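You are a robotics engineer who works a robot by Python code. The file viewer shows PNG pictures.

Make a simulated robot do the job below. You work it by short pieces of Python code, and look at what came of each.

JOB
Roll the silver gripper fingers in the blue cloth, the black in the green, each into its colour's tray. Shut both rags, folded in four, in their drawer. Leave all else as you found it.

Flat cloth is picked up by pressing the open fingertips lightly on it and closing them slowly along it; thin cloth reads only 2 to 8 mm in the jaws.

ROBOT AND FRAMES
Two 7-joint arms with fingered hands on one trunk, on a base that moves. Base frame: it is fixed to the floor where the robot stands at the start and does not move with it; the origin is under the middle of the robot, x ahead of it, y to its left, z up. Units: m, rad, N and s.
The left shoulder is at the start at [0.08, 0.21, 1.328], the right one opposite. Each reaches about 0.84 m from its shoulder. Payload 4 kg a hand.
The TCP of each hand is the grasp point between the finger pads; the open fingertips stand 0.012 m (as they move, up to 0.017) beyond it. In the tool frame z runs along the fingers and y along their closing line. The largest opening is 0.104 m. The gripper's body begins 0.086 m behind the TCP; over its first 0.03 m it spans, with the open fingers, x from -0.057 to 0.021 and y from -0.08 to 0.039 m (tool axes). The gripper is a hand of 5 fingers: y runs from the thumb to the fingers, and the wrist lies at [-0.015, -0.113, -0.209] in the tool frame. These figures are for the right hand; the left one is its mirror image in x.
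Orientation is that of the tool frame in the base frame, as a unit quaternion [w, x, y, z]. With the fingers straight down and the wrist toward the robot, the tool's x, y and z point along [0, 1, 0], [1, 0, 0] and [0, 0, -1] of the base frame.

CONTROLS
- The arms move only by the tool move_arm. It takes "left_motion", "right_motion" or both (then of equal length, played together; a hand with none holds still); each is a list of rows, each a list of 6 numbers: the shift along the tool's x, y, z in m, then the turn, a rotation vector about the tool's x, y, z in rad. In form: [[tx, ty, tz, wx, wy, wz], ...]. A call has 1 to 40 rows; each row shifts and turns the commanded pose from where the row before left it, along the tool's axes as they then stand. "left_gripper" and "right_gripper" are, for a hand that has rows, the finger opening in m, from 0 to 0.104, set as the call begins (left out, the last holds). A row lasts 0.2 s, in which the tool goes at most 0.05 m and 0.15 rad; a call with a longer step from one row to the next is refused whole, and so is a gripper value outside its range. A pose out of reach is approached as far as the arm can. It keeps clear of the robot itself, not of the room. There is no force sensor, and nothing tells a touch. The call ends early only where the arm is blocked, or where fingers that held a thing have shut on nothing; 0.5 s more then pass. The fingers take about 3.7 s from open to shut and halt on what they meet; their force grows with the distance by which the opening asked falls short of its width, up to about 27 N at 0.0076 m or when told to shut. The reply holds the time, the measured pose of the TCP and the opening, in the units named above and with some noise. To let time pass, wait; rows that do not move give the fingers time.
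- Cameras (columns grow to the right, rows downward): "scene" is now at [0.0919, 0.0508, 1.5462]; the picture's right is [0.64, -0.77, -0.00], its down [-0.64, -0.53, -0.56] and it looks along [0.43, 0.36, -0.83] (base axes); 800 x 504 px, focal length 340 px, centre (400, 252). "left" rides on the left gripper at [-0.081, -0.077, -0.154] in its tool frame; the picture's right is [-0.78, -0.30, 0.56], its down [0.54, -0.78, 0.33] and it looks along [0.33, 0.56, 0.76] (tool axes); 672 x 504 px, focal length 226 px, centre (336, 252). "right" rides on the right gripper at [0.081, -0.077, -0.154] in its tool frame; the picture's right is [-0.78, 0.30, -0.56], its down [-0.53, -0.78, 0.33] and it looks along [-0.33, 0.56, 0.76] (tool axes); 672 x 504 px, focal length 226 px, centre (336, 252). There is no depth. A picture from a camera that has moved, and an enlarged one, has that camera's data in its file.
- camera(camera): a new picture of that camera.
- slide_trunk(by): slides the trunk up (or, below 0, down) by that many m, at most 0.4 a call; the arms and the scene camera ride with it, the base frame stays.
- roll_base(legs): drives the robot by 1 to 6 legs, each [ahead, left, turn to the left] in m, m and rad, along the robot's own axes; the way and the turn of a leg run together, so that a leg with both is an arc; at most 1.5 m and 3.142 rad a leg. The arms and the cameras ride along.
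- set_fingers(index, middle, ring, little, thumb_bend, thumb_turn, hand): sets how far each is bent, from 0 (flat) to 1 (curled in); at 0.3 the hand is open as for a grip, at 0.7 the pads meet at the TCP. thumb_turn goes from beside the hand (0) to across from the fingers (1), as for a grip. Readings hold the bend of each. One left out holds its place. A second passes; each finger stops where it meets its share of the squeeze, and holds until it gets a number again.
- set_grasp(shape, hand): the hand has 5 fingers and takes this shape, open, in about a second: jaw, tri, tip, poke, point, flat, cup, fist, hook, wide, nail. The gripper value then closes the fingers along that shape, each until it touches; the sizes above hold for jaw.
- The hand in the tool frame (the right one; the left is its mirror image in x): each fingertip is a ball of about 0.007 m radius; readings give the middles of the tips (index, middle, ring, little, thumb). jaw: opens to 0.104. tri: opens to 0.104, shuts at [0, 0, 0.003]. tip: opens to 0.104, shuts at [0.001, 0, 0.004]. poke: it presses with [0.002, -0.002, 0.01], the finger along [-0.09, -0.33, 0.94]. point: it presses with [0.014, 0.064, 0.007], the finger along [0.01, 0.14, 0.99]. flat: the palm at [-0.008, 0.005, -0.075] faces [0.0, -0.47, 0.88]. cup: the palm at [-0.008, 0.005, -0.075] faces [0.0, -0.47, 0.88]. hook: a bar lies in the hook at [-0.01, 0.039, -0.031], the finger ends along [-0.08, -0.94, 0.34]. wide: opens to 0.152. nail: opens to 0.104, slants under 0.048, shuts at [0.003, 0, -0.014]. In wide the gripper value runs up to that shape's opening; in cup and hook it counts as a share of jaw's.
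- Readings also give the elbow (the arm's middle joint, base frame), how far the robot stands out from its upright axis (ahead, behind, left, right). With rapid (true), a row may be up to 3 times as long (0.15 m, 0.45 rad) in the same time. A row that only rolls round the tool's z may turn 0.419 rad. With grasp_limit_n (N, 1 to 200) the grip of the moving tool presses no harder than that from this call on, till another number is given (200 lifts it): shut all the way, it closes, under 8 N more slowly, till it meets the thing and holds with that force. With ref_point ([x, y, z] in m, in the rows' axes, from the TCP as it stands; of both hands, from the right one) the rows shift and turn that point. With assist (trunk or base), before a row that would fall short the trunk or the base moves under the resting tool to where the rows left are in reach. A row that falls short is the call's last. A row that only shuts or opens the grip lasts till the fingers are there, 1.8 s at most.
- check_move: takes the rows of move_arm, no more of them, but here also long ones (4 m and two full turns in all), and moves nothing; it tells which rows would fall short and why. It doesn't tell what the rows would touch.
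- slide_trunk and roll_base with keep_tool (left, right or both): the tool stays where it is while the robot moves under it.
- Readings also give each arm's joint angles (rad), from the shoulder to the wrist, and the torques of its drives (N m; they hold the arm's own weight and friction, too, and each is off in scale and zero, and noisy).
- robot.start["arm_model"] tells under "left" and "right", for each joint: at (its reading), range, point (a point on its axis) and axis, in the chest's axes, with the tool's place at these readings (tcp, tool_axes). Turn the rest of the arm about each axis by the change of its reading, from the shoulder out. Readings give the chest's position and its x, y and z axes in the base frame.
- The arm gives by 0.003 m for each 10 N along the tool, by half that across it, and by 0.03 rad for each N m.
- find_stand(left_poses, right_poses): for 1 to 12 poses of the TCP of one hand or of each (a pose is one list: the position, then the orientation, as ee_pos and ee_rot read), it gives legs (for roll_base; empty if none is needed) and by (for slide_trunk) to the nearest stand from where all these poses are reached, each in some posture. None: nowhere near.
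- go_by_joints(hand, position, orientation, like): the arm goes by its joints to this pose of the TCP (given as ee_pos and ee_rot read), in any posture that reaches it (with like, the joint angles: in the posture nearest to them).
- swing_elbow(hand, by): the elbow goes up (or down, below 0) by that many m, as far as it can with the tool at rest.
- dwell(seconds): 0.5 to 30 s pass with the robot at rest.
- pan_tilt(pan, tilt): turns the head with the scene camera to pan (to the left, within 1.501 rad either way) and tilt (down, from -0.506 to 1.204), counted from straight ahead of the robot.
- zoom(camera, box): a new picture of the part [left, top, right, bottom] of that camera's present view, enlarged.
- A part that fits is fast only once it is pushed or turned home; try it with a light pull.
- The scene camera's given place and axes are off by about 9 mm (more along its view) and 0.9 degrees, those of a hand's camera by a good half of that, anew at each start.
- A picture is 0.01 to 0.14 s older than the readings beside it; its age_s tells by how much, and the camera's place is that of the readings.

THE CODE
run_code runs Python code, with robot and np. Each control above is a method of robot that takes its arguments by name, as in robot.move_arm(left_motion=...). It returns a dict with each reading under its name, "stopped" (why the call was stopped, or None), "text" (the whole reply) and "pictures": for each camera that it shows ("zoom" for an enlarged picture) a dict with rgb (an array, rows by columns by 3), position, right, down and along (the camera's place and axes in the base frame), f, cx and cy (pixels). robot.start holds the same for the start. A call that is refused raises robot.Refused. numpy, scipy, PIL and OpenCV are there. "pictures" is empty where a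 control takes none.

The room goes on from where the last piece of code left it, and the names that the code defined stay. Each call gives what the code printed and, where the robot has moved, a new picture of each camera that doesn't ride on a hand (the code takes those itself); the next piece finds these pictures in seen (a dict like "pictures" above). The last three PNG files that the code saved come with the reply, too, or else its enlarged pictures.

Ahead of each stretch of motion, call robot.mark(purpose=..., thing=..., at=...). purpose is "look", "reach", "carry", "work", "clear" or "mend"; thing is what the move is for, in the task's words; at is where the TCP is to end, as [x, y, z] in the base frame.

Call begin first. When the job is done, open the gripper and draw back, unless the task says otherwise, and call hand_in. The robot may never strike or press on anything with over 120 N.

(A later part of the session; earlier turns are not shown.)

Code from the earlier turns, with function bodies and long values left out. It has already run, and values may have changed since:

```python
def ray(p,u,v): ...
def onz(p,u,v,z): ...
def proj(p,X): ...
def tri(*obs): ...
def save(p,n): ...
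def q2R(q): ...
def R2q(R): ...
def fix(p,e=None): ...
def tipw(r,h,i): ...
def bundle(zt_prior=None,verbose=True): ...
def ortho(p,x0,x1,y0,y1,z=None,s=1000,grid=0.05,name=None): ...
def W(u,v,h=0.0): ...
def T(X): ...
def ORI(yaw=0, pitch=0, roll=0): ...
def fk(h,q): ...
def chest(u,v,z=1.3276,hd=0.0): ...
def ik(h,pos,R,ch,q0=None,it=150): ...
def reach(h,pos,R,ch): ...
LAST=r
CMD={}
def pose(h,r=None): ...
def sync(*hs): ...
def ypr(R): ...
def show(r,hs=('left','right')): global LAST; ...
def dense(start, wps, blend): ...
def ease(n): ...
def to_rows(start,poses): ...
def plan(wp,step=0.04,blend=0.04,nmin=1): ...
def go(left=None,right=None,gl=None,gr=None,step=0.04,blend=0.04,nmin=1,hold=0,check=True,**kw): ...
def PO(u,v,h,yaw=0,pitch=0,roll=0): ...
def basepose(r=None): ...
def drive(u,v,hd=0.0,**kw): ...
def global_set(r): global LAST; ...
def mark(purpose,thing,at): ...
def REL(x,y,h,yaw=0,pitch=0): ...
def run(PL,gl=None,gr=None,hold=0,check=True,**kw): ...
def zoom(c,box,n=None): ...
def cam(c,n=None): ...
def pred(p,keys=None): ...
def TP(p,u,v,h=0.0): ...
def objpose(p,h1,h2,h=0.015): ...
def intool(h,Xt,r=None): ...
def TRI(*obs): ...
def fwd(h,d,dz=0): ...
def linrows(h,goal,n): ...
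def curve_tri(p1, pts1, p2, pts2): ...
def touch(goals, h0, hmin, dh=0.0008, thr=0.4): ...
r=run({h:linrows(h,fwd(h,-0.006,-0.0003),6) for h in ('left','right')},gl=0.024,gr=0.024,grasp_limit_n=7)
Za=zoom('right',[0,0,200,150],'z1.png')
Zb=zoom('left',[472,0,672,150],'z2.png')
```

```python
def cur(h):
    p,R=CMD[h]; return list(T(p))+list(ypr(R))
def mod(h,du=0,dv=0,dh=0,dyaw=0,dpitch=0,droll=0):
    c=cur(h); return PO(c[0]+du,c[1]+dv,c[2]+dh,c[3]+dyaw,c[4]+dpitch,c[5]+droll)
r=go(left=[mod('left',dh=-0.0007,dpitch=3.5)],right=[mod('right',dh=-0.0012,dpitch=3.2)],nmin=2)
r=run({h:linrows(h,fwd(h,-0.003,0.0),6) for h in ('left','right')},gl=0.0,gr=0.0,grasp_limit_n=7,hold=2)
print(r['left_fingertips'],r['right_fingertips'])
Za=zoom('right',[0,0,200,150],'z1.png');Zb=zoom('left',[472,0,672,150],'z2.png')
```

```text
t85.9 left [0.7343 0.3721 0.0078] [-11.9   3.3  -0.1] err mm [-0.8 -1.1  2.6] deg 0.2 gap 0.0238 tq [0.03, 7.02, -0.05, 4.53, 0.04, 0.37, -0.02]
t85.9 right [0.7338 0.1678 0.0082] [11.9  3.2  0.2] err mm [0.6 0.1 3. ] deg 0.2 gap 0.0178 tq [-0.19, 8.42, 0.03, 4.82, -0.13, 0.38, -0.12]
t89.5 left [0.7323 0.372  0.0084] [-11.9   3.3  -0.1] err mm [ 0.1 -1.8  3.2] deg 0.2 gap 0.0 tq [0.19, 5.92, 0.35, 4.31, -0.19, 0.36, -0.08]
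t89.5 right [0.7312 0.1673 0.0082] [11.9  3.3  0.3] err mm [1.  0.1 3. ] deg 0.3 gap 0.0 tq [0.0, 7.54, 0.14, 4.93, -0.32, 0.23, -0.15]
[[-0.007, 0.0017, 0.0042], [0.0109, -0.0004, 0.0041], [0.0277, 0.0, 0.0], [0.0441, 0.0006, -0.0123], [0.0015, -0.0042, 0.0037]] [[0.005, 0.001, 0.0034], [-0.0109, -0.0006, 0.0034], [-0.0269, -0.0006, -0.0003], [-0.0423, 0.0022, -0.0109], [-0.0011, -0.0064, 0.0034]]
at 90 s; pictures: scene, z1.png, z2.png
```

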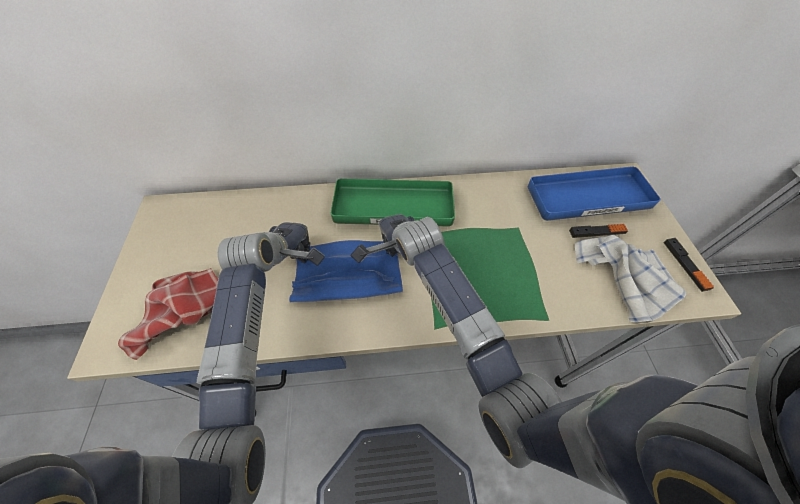

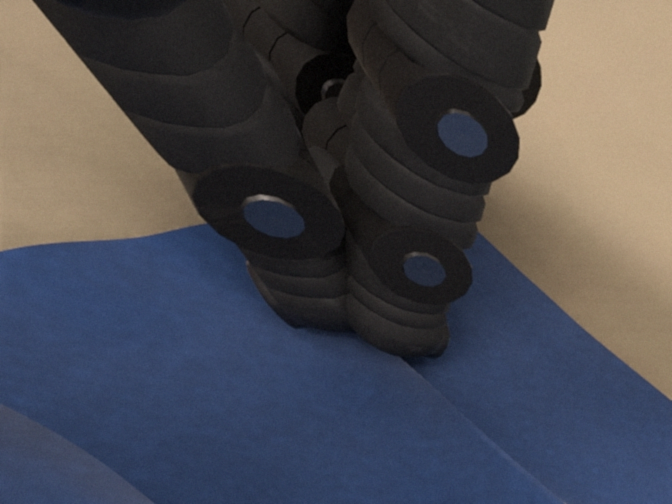

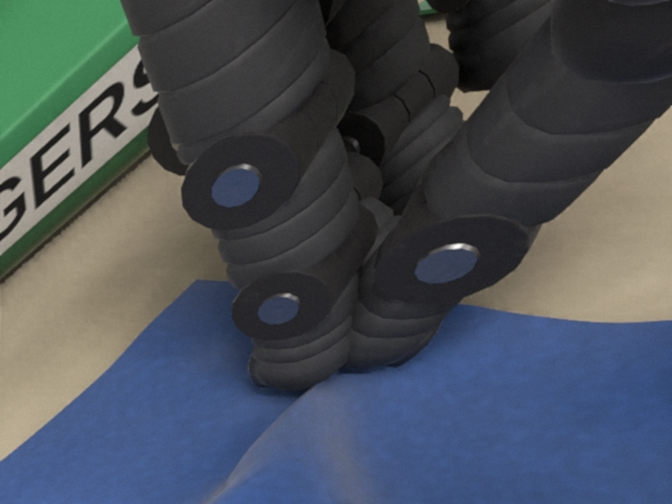

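```python
r=go(left=[mod('left',dh=0.014),PO(0.738,0.372,0.022,-12,0.7)],right=[mod('right',dh=0.014),PO(0.737,0.169,0.022,12,0.7)],step=0.008,grasp_limit_n=20)
r=go(left=[CMD['left']],right=[CMD['right']],gl=0.05,gr=0.05)
print(r['left_fingertips'],r['right_fingertips'])
Za=cam('right','z1.png');Zb=cam('left','z2.png');ZS=zoom('scene',[260,215,440,335],'z3.png')
```

```text
t90.8 left [0.737  0.371  0.0226] [-11.9   0.9   0.1] err mm [-1.  -1.   0.6] deg 0.2 gap 0.0 tq [-0.51, 8.34, -0.06, 6.27, 0.1, 0.74, 0.08]
t90.8 right [0.7376 0.1694 0.0224] [12.   0.6 -0. ] err mm [0.6 0.4 0.4] deg 0.1 gap 0.0 tq [-0.29, 10.36, 0.07, 6.27, -0.08, 0.91, -0.01]
t92.2 left [0.737  0.3709 0.0224] [-11.9   0.9   0.1] err mm [-1.  -1.1  0.4] deg 0.2 gap 0.05 tq [-0.11, 8.82, 0.06, 5.92, 0.19, 0.85, 0.04]
t92.2 right [0.7376 0.1688 0.0228] [12.   0.7 -0. ] err mm [ 0.6 -0.2  0.8] deg 0.1 gap 0.0483 tq [-0.39, 10.68, -0.12, 6.35, -0.15, 0.85, -0.05]
[[-0.0054, 0.0326, 0.0039], [0.0114, 0.0325, 0.0044], [0.0283, 0.0328, -0.0004], [0.0423, 0.0342, -0.012], [0.0001, -0.0336, 0.0036]] [[0.006, 0.032, 0.0039], [-0.0116, 0.0325, 0.0038], [-0.0278, 0.0321, -0.0004], [-0.0424, 0.0345, -0.0122], [-0.0007, -0.0332, 0.0032]]
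at 92 s; pictures: scene, z1.png, z2.png, z3.png
```

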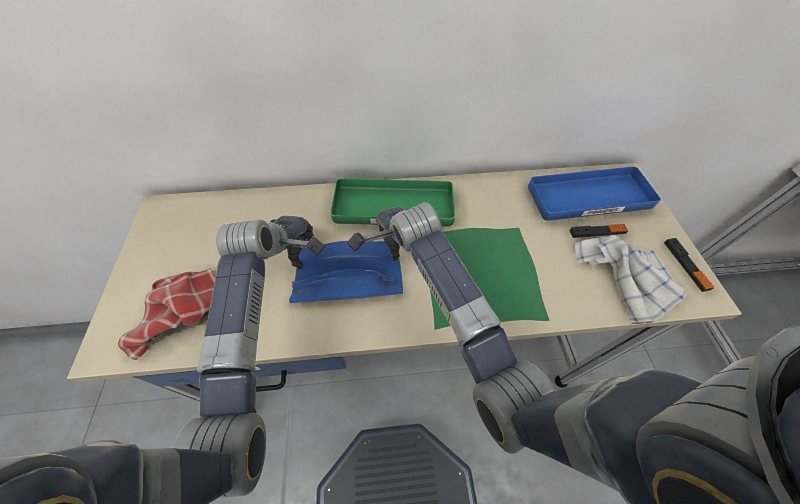

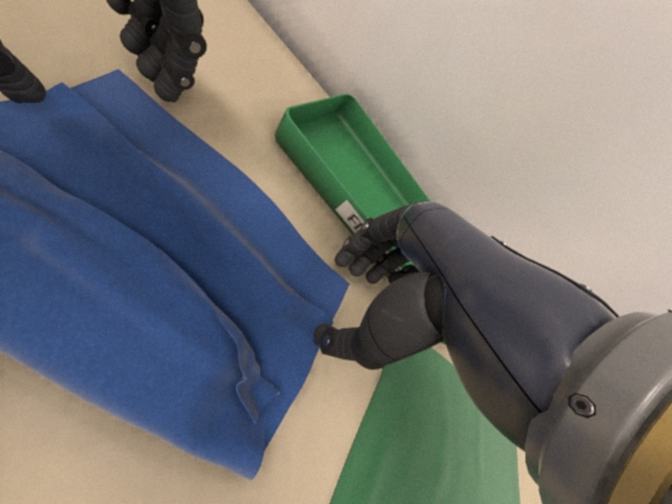

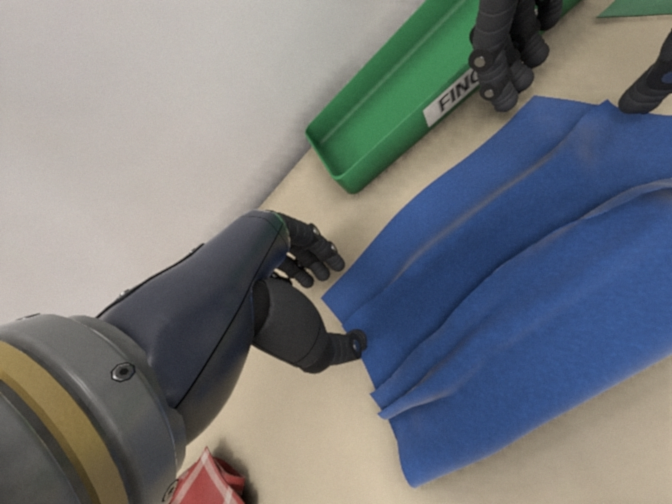

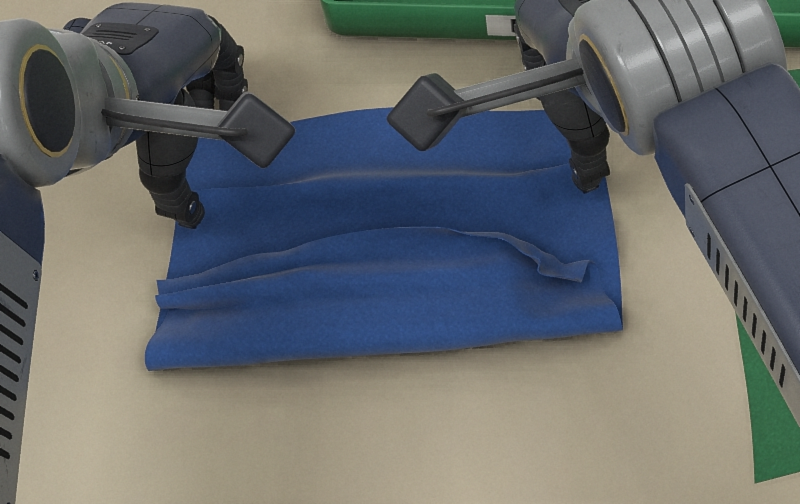

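```python
print('FL',TRI((Za,120,69),(Zb,322,298)),'FR',TRI((Za,349,285),(Zb,535,96)))
print('ridge L',TP(Za,65,84,0.006),TP(ZS,210,188,.006),'R',TP(Zb,607,101,0.006),TP(ZS,560,167,.006),'mid',TP(ZS,400,174,.01))
```

```text
FL (array([ 0.7669,  0.4003, -0.0006]), [[-0.7, 0.5], [-0.4, -0.5]]) FR (array([ 0.768 ,  0.1527, -0.0008]), [[0.2, -0.2], [0.3, 0.3]])
ridge L [0.7263 0.39   0.006 ] [0.7272 0.3727 0.006 ] R [0.7226 0.152  0.006 ] [0.7225 0.176  0.006 ] mid [0.7238 0.2661 0.01  ]
at 92 s; pictures: none, as the robot has not moved
```

```python
r=go(left=[PO(0.730,0.374,0.016,-12,0.7),PO(0.730,0.374,0.003,-12,0.7)],right=[PO(0.728,0.173,0.016,12,0.7),PO(0.728,0.173,0.003,12,0.7)],step=0.006,blend=0.004)
print(r['left_fingertips'],r['right_fingertips'])
r=run({h:linrows(h,fwd(h,-0.008,0.0),8) for h in ('left','right')},gl=0.0,gr=0.0,grasp_limit_n=20,hold=3)
print(r['left_fingertips'],r['right_fingertips'])
Za=zoom('right',[0,0,200,150],'z1.png');Zb=zoom('left',[472,0,672,150],'z2.png')
```

```text
t93.9 left [0.7295 0.3733 0.0076] [-11.9   0.8   0.2] err mm [-0.5 -0.7  4.6] deg 0.2 gap 0.0508 tq [-0.05, 6.75, -0.03, 3.71, -0.06, 0.41, -0.02]
t93.9 right [0.729  0.1731 0.0077] [12.   0.7  0.1] err mm [1.  0.1 4.7] deg 0.1 gap 0.0493 tq [-0.15, 7.48, -0.04, 3.63, -0.14, 0.14, -0.16]
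[[-0.0054, 0.0326, 0.0039], [0.0114, 0.0325, 0.0044], [0.0283, 0.0328, -0.0004], [0.0423, 0.0342, -0.012], [0.0001, -0.0336, 0.0036]] [[0.006, 0.032, 0.0039], [-0.0116, 0.0325, 0.0038], [-0.0278, 0.0321, -0.0004], [-0.0424, 0.0345, -0.0122], [-0.0007, -0.0332, 0.0032]]
t98.6 left [0.7231 0.3745 0.0064] [-11.9   1.    0.1] err mm [ 1.  -1.2  3.4] deg 0.4 gap 0.0 tq [-0.05, 6.2, -0.02, 4.28, -0.05, 0.21, -0.03]
t98.6 right [0.7223 0.1719 0.0075] [12.  1. -0.] err mm [2.1 0.5 4.5] deg 0.3 gap 0.0 tq [-0.49, 6.97, -0.16, 4.33, -0.07, -0.02, -0.11]
[[-0.0056, -0.0001, 0.0032], [0.0122, -0.0041, 0.002], [0.0285, -0.0001, 0.0], [0.0433, 0.0025, -0.0114], [0.0001, -0.0121, 0.0021]] [[0.0076, 0.0026, 0.0039], [-0.0099, 0.0027, 0.0032], [-0.0282, 0.0001, 0.0005], [-0.0425, 0.0001, -0.0115], [-0.0006, -0.0084, 0.0032]]
at 99 s; pictures: scene, z1.png, z2.png
```

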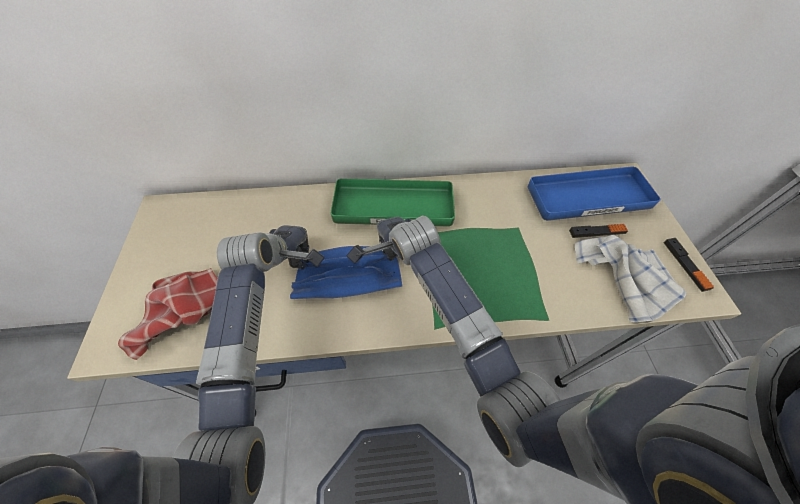

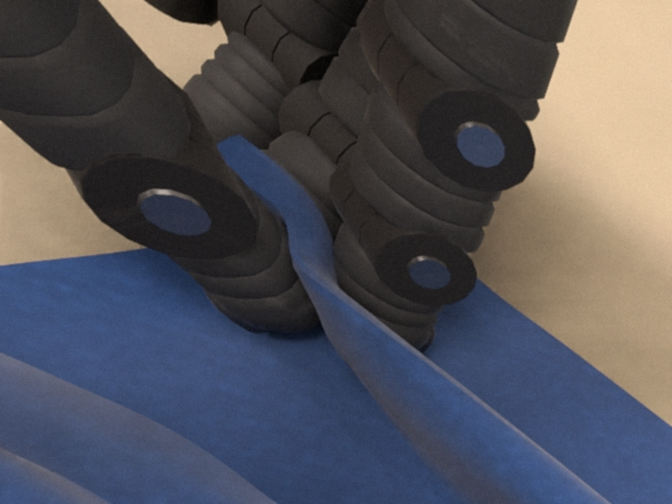

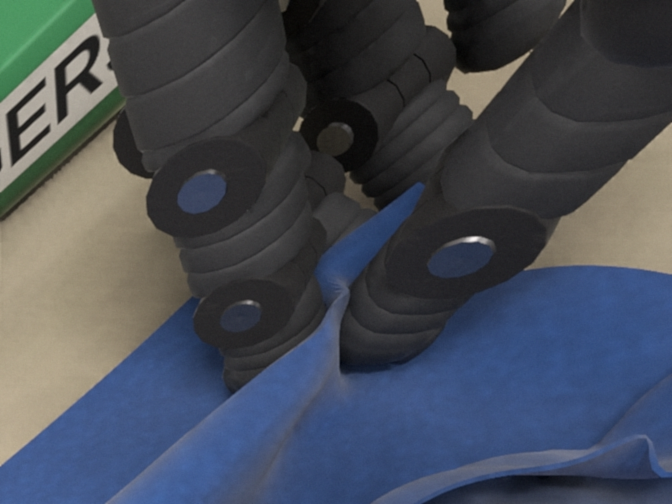

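```python
def pinch(h,r=None):
    t=np.array((r or LAST)[h+'_fingertips']); return np.round([np.linalg.norm(t[0]-t[4]),np.linalg.norm(t[1]-t[4])],4)
mark('work','blue cloth',W(0.635,0.17,0.03))
r=go(left=[PO(0.718,0.3755,0.028,-12,3),PO(0.695,0.3755,0.047,-12,12),PO(0.672,0.3755,0.05,-12,20)],right=[PO(0.717,0.171,0.028,12,3),PO(0.694,0.171,0.047,12,12),PO(0.671,0.171,0.05,12,20)],step=0.014,blend=0.02)
print(pinch('left'),pinch('right'))
Za=cam('right','z1.png');Zb=cam('left','z2.png');ZS=zoom('scene',[260,215,440,335],'z3.png')
```

```text
t102.3 left [0.6711 0.3743 0.0499] [-11.7  20.1   0.1] err mm [-0.9 -1.2 -0.1] deg 0.3 gap 0.0 tq [-0.03, 3.9, 0.09, 6.65, 0.35, 1.13, 0.02]
t102.3 right [0.672  0.1715 0.0507] [11.9 20.   0.3] err mm [1.  0.5 0.7] deg 0.3 gap 0.0 tq [-0.31, 6.6, 0.05, 6.61, -0.27, 0.95, -0.11]
[0.0133 0.0145] [0.0137 0.0145]
at 103 s; pictures: scene, z1.png, z2.png, z3.png
```

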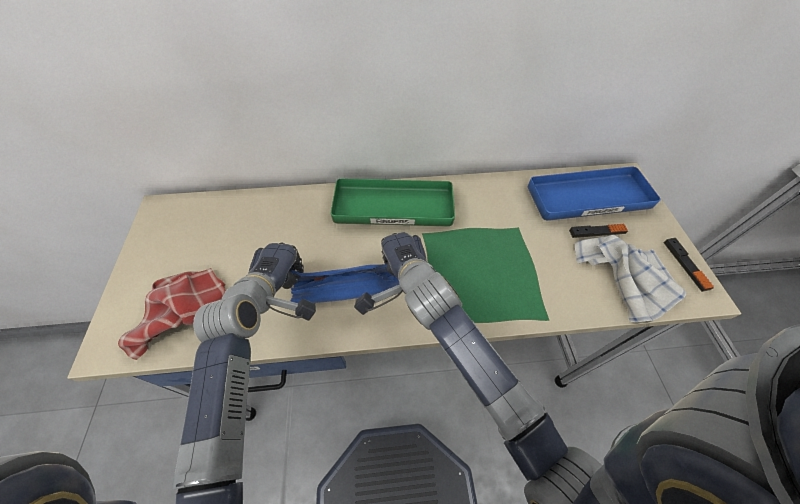

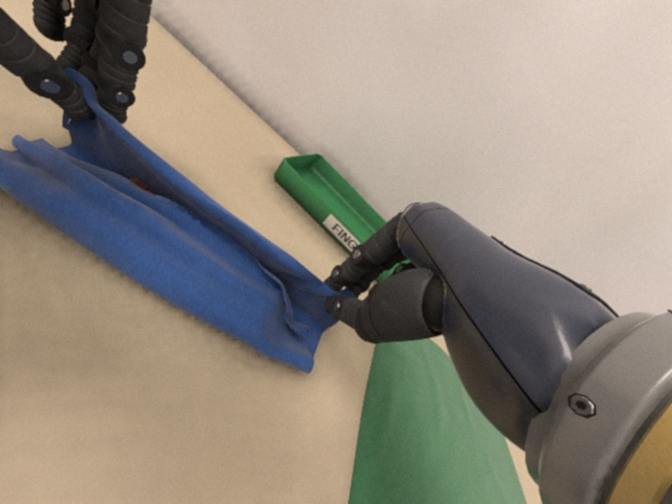

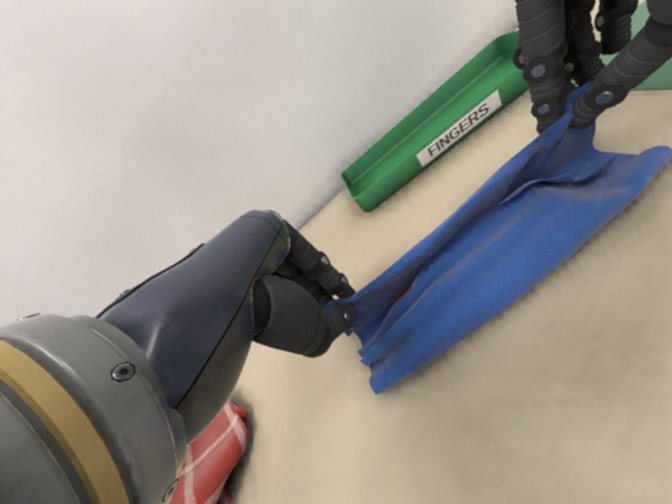

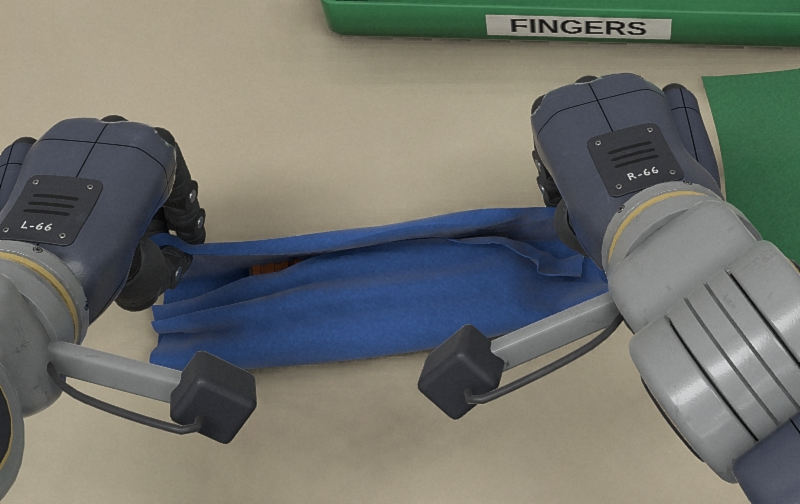

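```python
print(cur('left'), cur('right'))
print('pad',TP(ZS,253,270,.015),TP(ZS,295,262,.015),'near fold',[TP(ZS,u,v,.008) for u,v in ((155,360),(270,366),(400,352),(520,328))])
Za=zoom('right',[0,60,330,380],'z1.png');Zb=zoom('left',[330,60,672,400],'z2.png')
```

```text
[np.float64(0.672), np.float64(0.3755), np.float64(0.050000000000000044), np.float64(-12.0), np.float64(20.0), np.float64(0.0)] [np.float64(0.671), np.float64(0.17100000000000004), np.float64(0.050000000000000044), np.float64(12.0), np.float64(20.0), np.float64(0.0)]
pad [0.6664 0.3448 0.015 ] [0.6692 0.3226 0.015 ] near fold [array([0.6217, 0.3949, 0.008 ]), array([0.6125, 0.3355, 0.008 ]), array([0.614 , 0.2683, 0.008 ]), array([0.6219, 0.2051, 0.008 ])]
at 108 s; pictures: z1.png, z2.png
```

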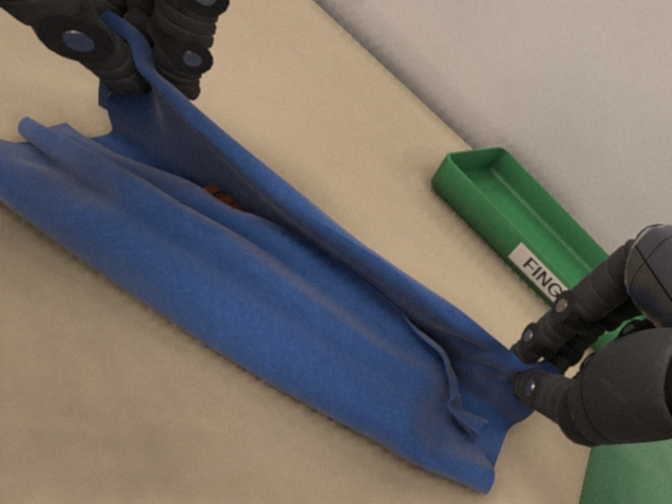

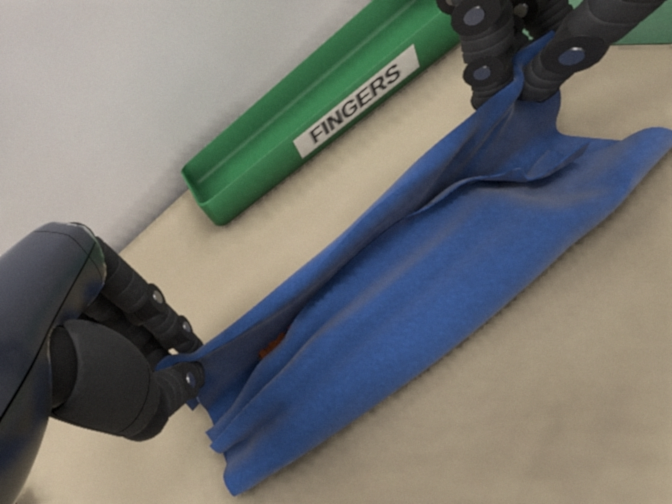

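```python
r=go(left=[PO(0.652,0.3755,0.045,-12,27),PO(0.634,0.3755,0.033,-12,32)],right=[PO(0.652,0.171,0.045,12,27),PO(0.635,0.171,0.033,12,32)],step=0.012,blend=0.02)
print(pinch('left'),pinch('right'))
Za=zoom('right',[0,60,380,400],'z1.png');Zb=zoom('left',[292,60,672,400],'z2.png');ZS=zoom('scene',[260,215,440,335],'z3.png')
```

```text
t113.9 left [0.6333 0.3745 0.0334] [-12.2  32.1   0.2] err mm [-0.7 -1.   0.4] deg 0.3 gap 0.0 tq [0.36, 1.92, 0.24, 6.34, 0.12, 0.61, 0.07]
t113.9 right [0.6358 0.1716 0.0334] [12.  31.6  0. ] err mm [0.8 0.6 0.4] deg 0.4 gap 0.0 tq [-0.47, 3.95, 0.05, 6.9, -0.33, 0.47, -0.11]
[0.0133 0.0145] [0.0137 0.0145]
at 115 s; pictures: scene, z1.png, z2.png, z3.png
```

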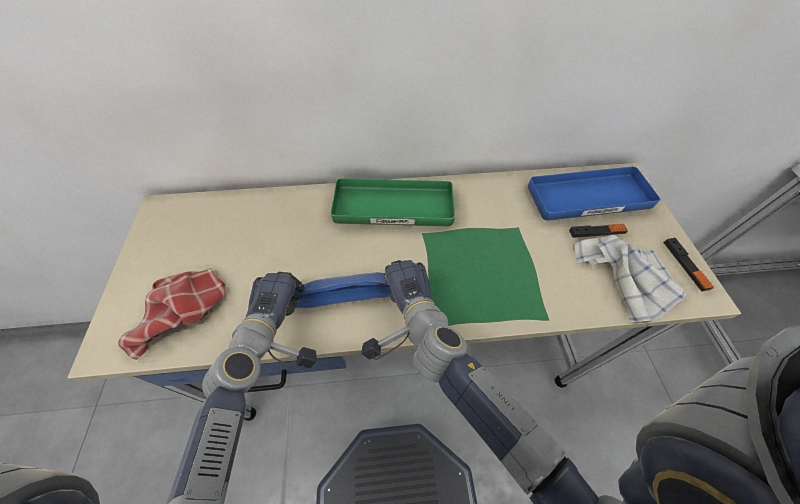

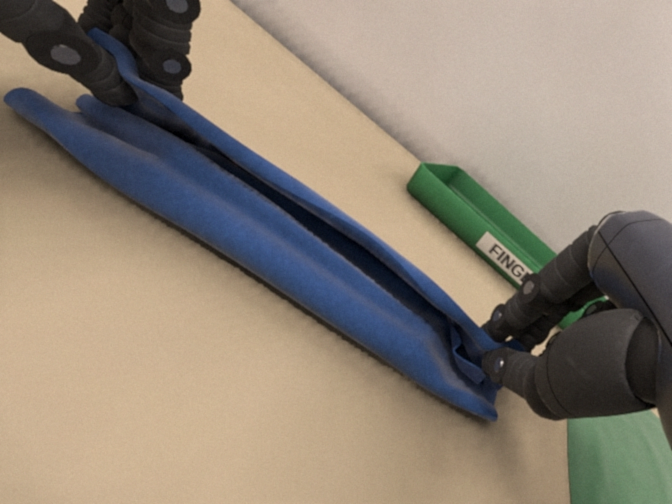

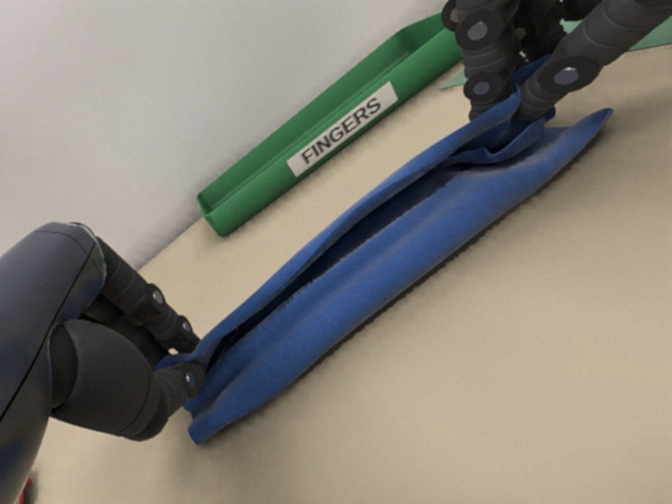

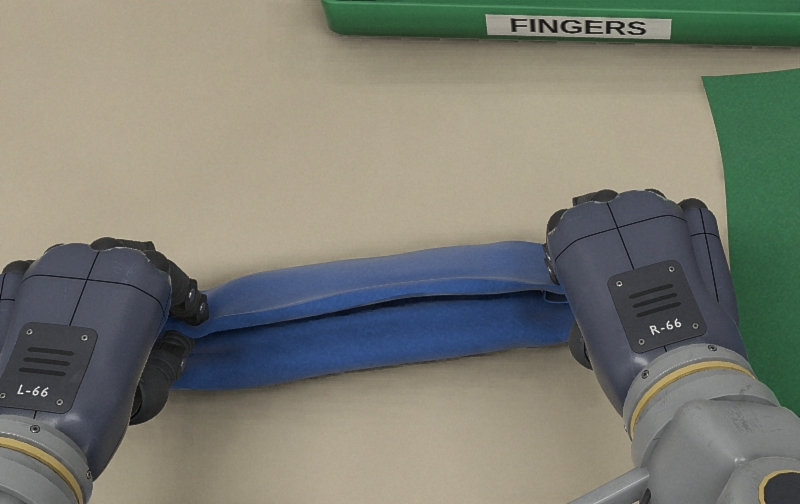

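```python
print('far',[TP(ZS,u,v,.015) for u,v in ((260,273),(400,252),(510,241))],'near',[TP(ZS,u,v,.008) for u,v in ((250,388),(400,362),(520,348))])
r=go(left=[PO(0.628,0.374,0.039,-12,32)],right=[PO(0.629,0.172,0.039,12,32)],gl=0.034,gr=0.034,nmin=6)
Za=zoom('right',[0,60,380,400],'z1.png')
r=go(left=[PO(0.615,0.378,0.07,-12,25),PO(0.63,0.47,0.10,-20,10)],
     right=[PO(0.617,0.172,0.072,20,24),PO(0.67,0.25,0.08,75,5),PO(0.688,0.276,0.065,90,1.0),PO(0.688,0.276,0.036,90,1.0)],gl=0.045,gr=0.095,step=0.04,blend=0.04)
print(r['right_fingertips'])
Zb=cam('left','z2.png');ZS=zoom('scene',[260,215,440,335],'z3.png')
```

```text
far [array([0.664, 0.341, 0.015]), array([0.6697, 0.2664, 0.015 ]), array([0.6709, 0.207 , 0.015 ])] near [array([0.6008, 0.3453, 0.008 ]), array([0.608 , 0.2684, 0.008 ]), array([0.61  , 0.2058, 0.008 ])]
t119.8 left [0.6273 0.3725 0.0395] [-12.2  32.1   0.2] err mm [-0.7 -1.5  0.5] deg 0.4 gap 0.0336 tq [-0.11, 2.06, 0.45, 6.45, 0.26, 0.66, 0.03]
t119.8 right [0.6294 0.1722 0.0395] [12.  32.1 -0.2] err mm [0.4 0.2 0.5] deg 0.2 gap 0.0347 tq [-0.35, 3.57, -0.21, 6.69, -0.45, 0.58, -0.06]
t123.2 left [0.6289 0.4695 0.1004] [-20.1  10.2  -0. ] err mm [-1.1 -0.5  0.4] deg 0.3 gap 0.043 tq [-0.16, 5.47, 0.01, 5.25, 0.64, 0.62, 0.03]
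t123.2 right [0.6893 0.2764 0.0367] [89.9  0.9 -0.1] err mm [1.3 0.4 0.7] deg 0.1 gap 0.0966 tq [-0.39, 13.13, -0.19, 6.0, 0.89, 0.26, -0.03]
[[0.0064, 0.0544, 0.0039], [-0.0112, 0.0548, 0.0035], [-0.0283, 0.0549, -0.0006], [-0.0431, 0.0544, -0.0178], [0.0, -0.0565, 0.0024]]
at 123 s; pictures: scene, z1.png, z2.png, z3.png
```

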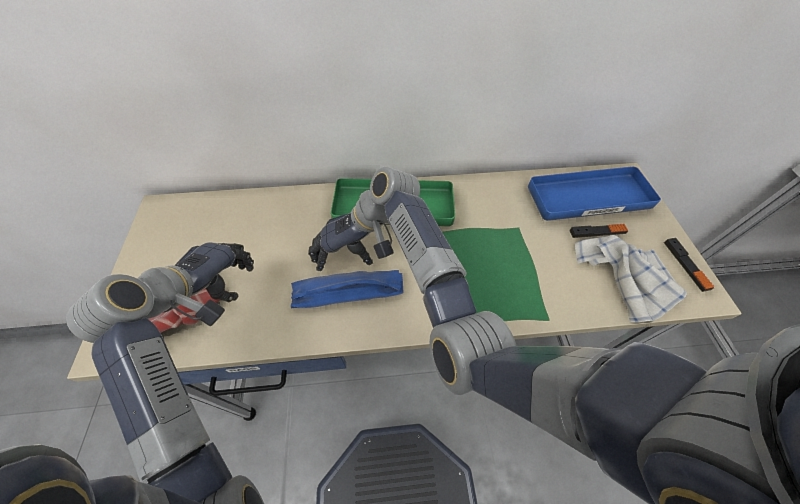

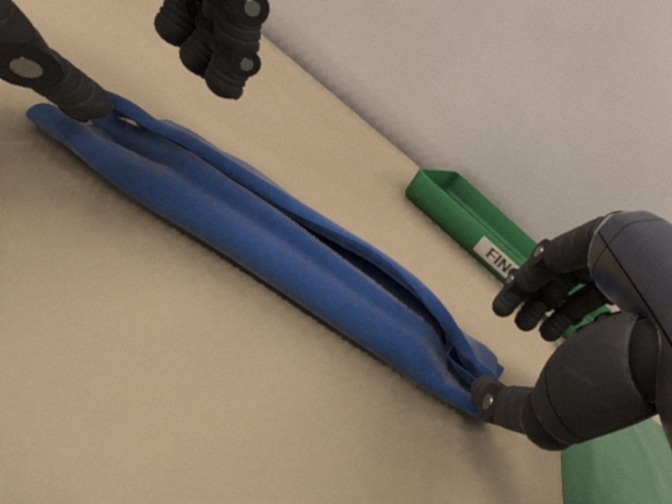

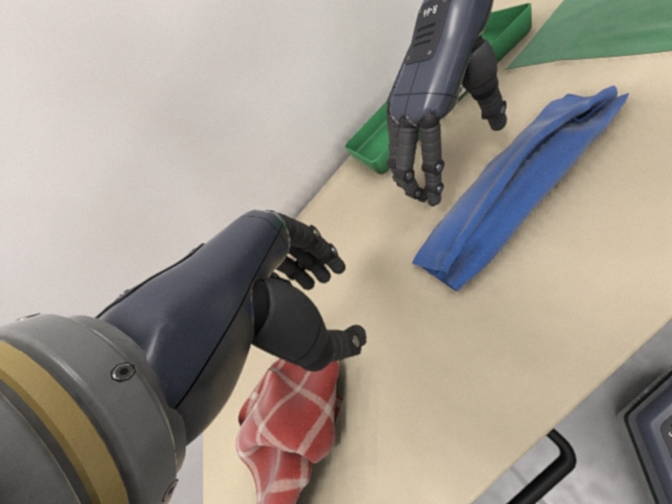

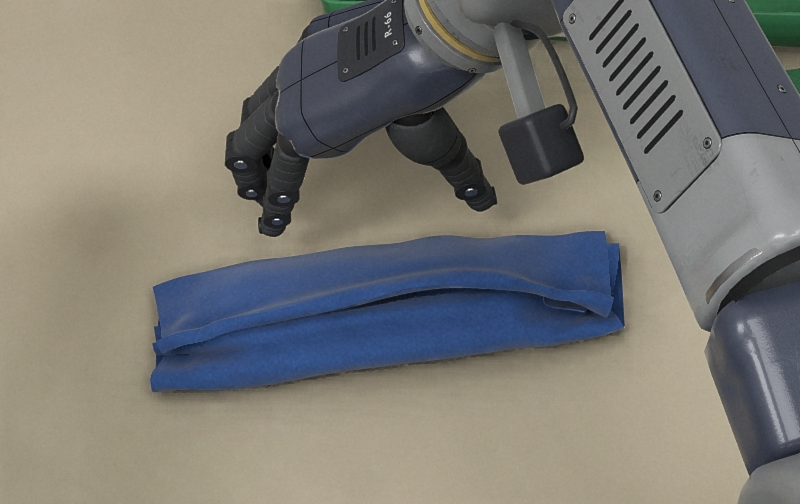

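```python
mark('work','blue cloth',W(0.57,0.276,0.02))
r=go(right=[PO(0.682,0.276,0.0265,90,1.0),PO(0.615,0.276,0.0265,90,1.0)],step=0.012,blend=0.004)
Zb=zoom('left',[380,50,672,320],'z2.png');Za=zoom('right',[200,200,480,504],'z1.png');ZS=zoom('scene',[260,215,440,335],'z3.png')
```

```text
t125.3 right [0.6164 0.2767 0.0271] [89.8  0.9 -0.2] err mm [1.4 0.7 0.6] deg 0.3 gap 0.0966 tq [-0.28, 10.55, -0.28, 5.63, 0.85, 0.29, -0.1]
at 125 s; pictures: scene, z2.png, z1.png, z3.png
```

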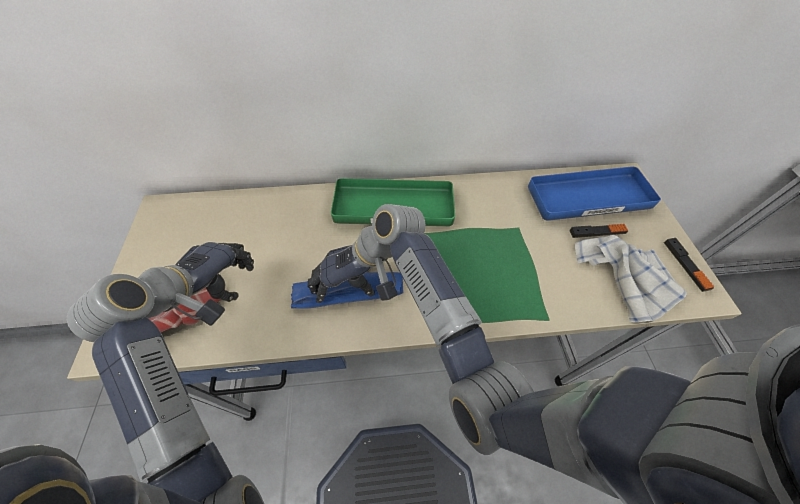

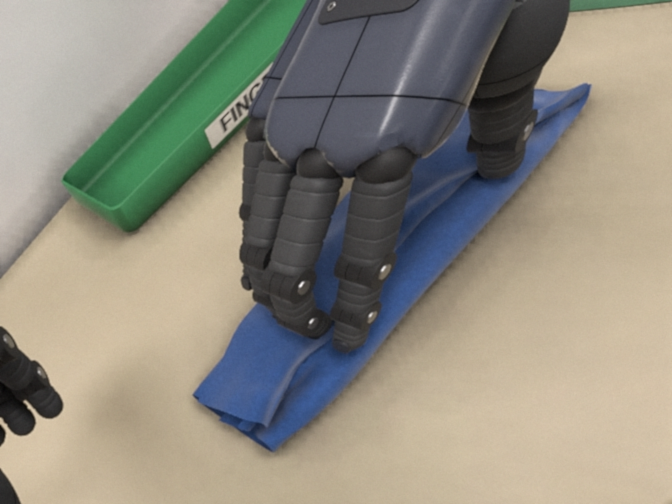

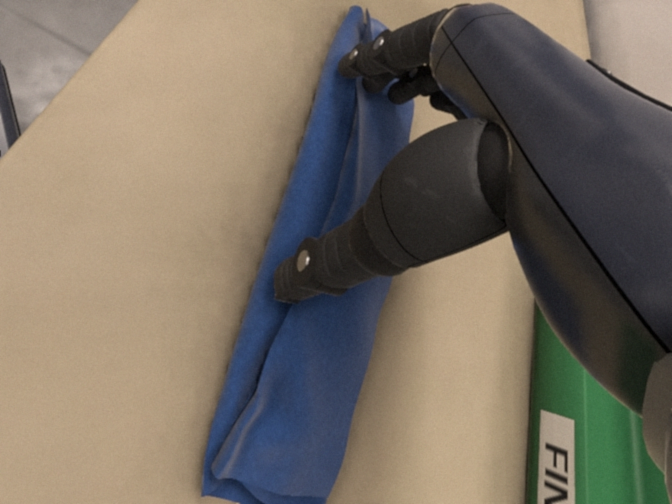

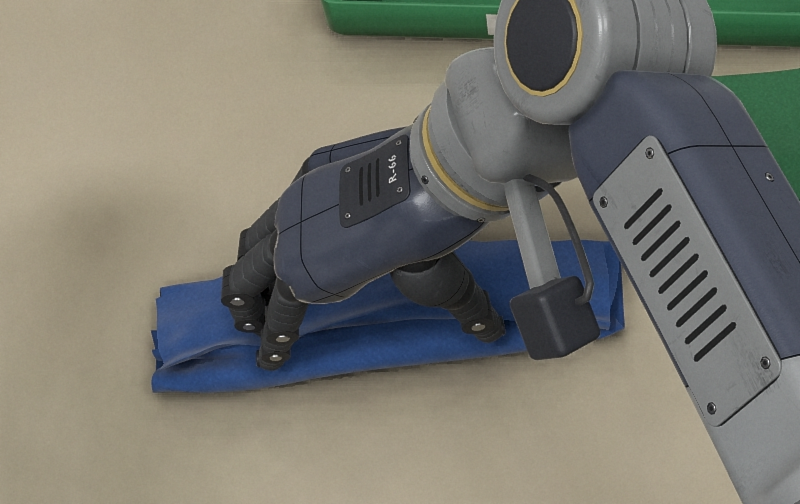

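```python
mark('mend','blue cloth',W(0.57,0.276,0.02))
r=go(right=[PO(0.62,0.276,0.05,90,1.0),PO(0.698,0.276,0.05,90,1.0),PO(0.698,0.276,0.013,90,1.0)],step=0.025,blend=0.02)
Zb=zoom('left',[380,50,672,320],'z2.png');Za=zoom('right',[160,200,440,504],'z1.png');ZS=zoom('scene',[280,245,420,325],'z3.png')
```

```text
t127.9 right [0.6991 0.2761 0.0136] [89.8  0.9 -0.2] err mm [1.1 0.1 0.6] deg 0.3 gap 0.0966 tq [-0.24, 13.33, -0.17, 6.02, 0.86, 0.03, -0.04]
at 128 s; pictures: scene, z2.png, z1.png, z3.png
```

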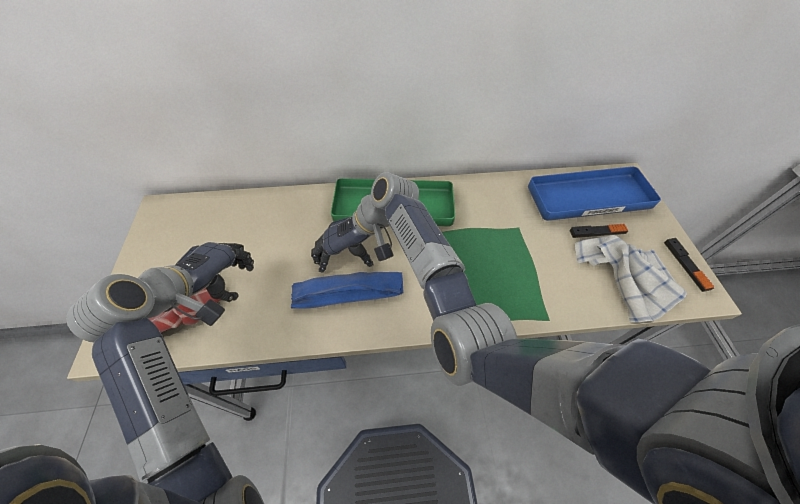

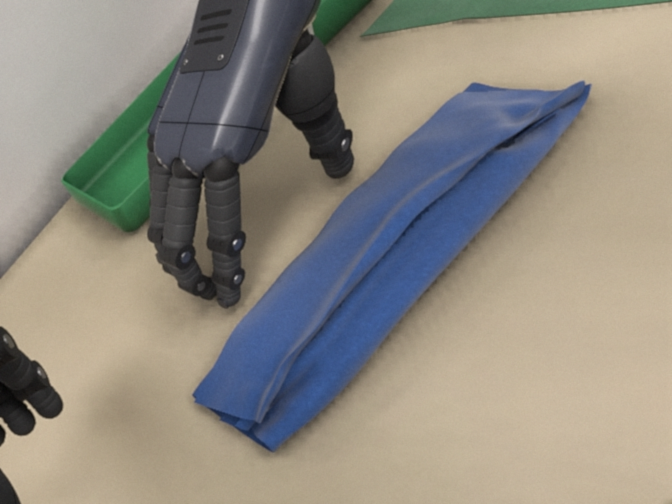

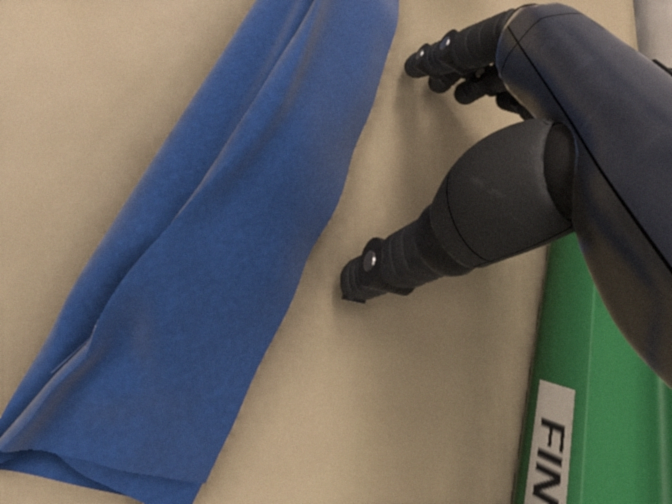

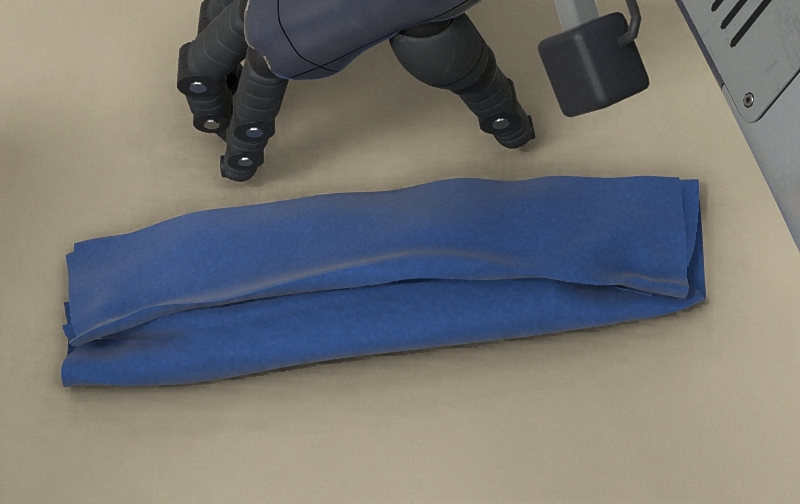

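```python
print('far',[TP(ZS,u,v,.016) for u,v in ((190,213),(240,207),(380,191),(450,179),(510,180))],'near',[TP(ZS,u,v,.008) for u,v in ((240,375),(380,351),(510,334))])
print([T(tipw(LAST,'right',i)) for i in (0,1,4)])
```

```text
far [array([0.6693, 0.3488, 0.016 ]), array([0.6701, 0.3294, 0.016 ]), array([0.6721, 0.2745, 0.016 ]), array([0.6749, 0.2468, 0.016 ]), array([0.6722, 0.2231, 0.016 ])] near [array([0.6018, 0.3291, 0.008 ]), array([0.6066, 0.2764, 0.008 ]), array([0.609 , 0.2268, 0.008 ])]
[array([0.6929, 0.3306, 0.0105]), array([0.7105, 0.3309, 0.011 ]), array([0.6989, 0.2196, 0.0103])]
at 128 s; pictures: none, as the robot has not moved
```

```python
r=go(right=[PO(0.679,0.276,0.012,88,1.0),PO(0.676,0.276,0.018,88,1.0),PO(0.672,0.276,0.0225,88,1.0),PO(0.665,0.276,0.0236,88,1.0),PO(0.638,0.276,0.0236,88,1.0)],step=0.005,blend=0.002)
Zb=zoom('left',[380,50,672,320],'z2.png');Za=zoom('right',[160,200,440,504],'z1.png');ZS=zoom('scene',[280,245,420,325],'z3.png')
```

```text
t131.3 right [0.6386 0.2759 0.0245] [87.8  0.8 -0. ] err mm [ 0.6 -0.1  0.9] deg 0.3 gap 0.0959 tq [-0.45, 10.91, -0.38, 5.27, 0.75, 0.04, -0.04]
at 131 s; pictures: scene, z2.png, z1.png, z3.png
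```

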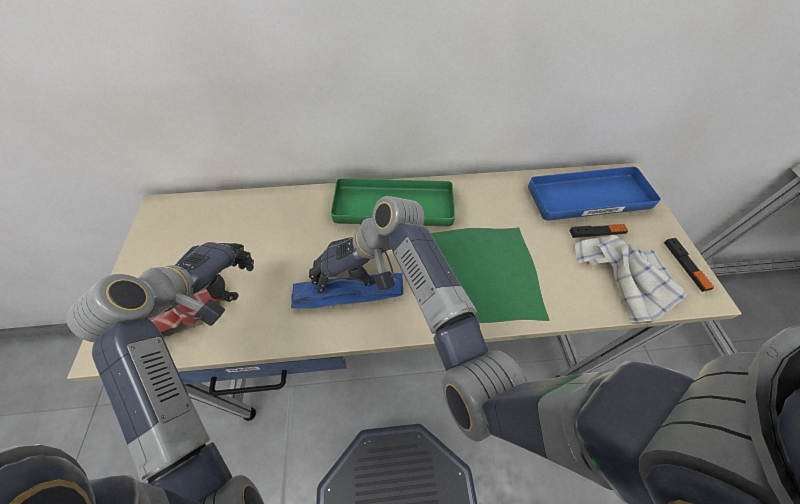

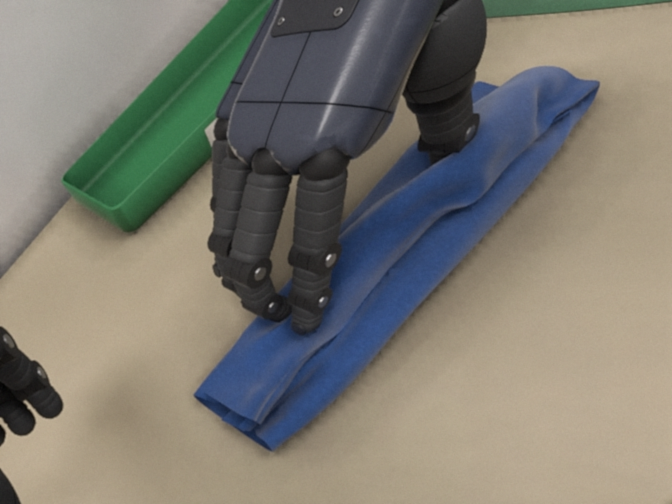

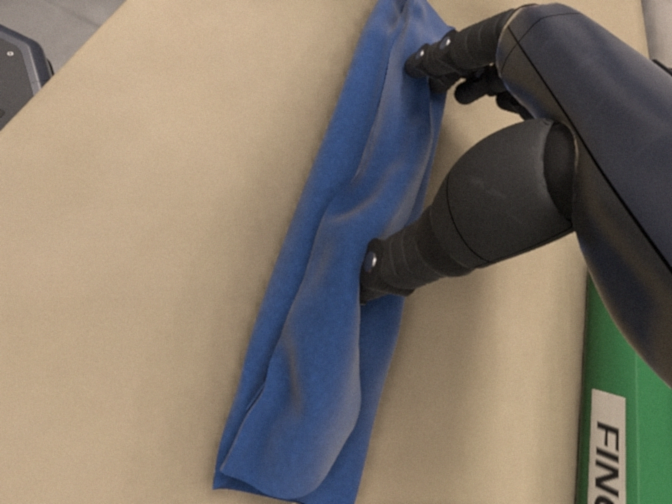

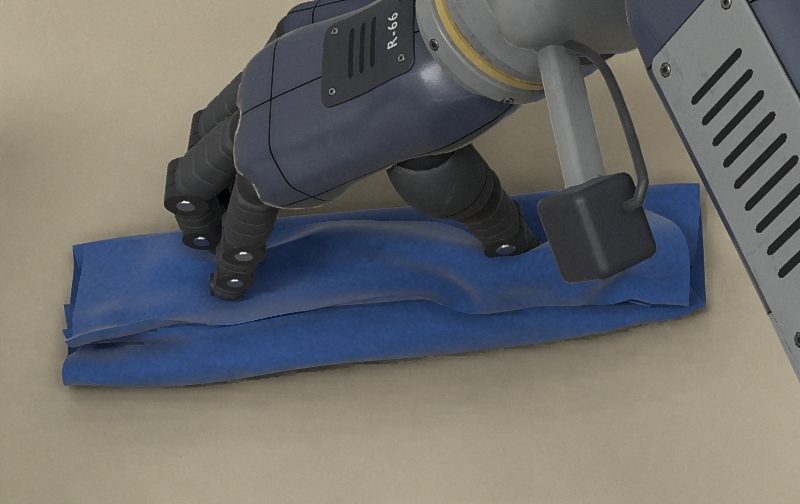

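```python
r=go(right=[PO(0.637,0.276,0.0226,88,0.0),PO(0.612,0.276,0.0226,88,0.0)],step=0.005,blend=0.001)
Zb=zoom('left',[380,50,672,320],'z2.png');Za=zoom('right',[160,200,440,504],'z1.png');ZS=zoom('scene',[280,245,420,325],'z3.png')
```

```text
t133.4 right [0.6135 0.2757 0.0242] [87.6  0.6 -0. ] err mm [ 1.5 -0.3  1.6] deg 0.7 gap 0.0959 tq [-0.89, 8.32, -0.66, 4.61, 0.45, -0.17, -0.09]
at 135 s; pictures: scene, z2.png, z1.png, z3.png
```

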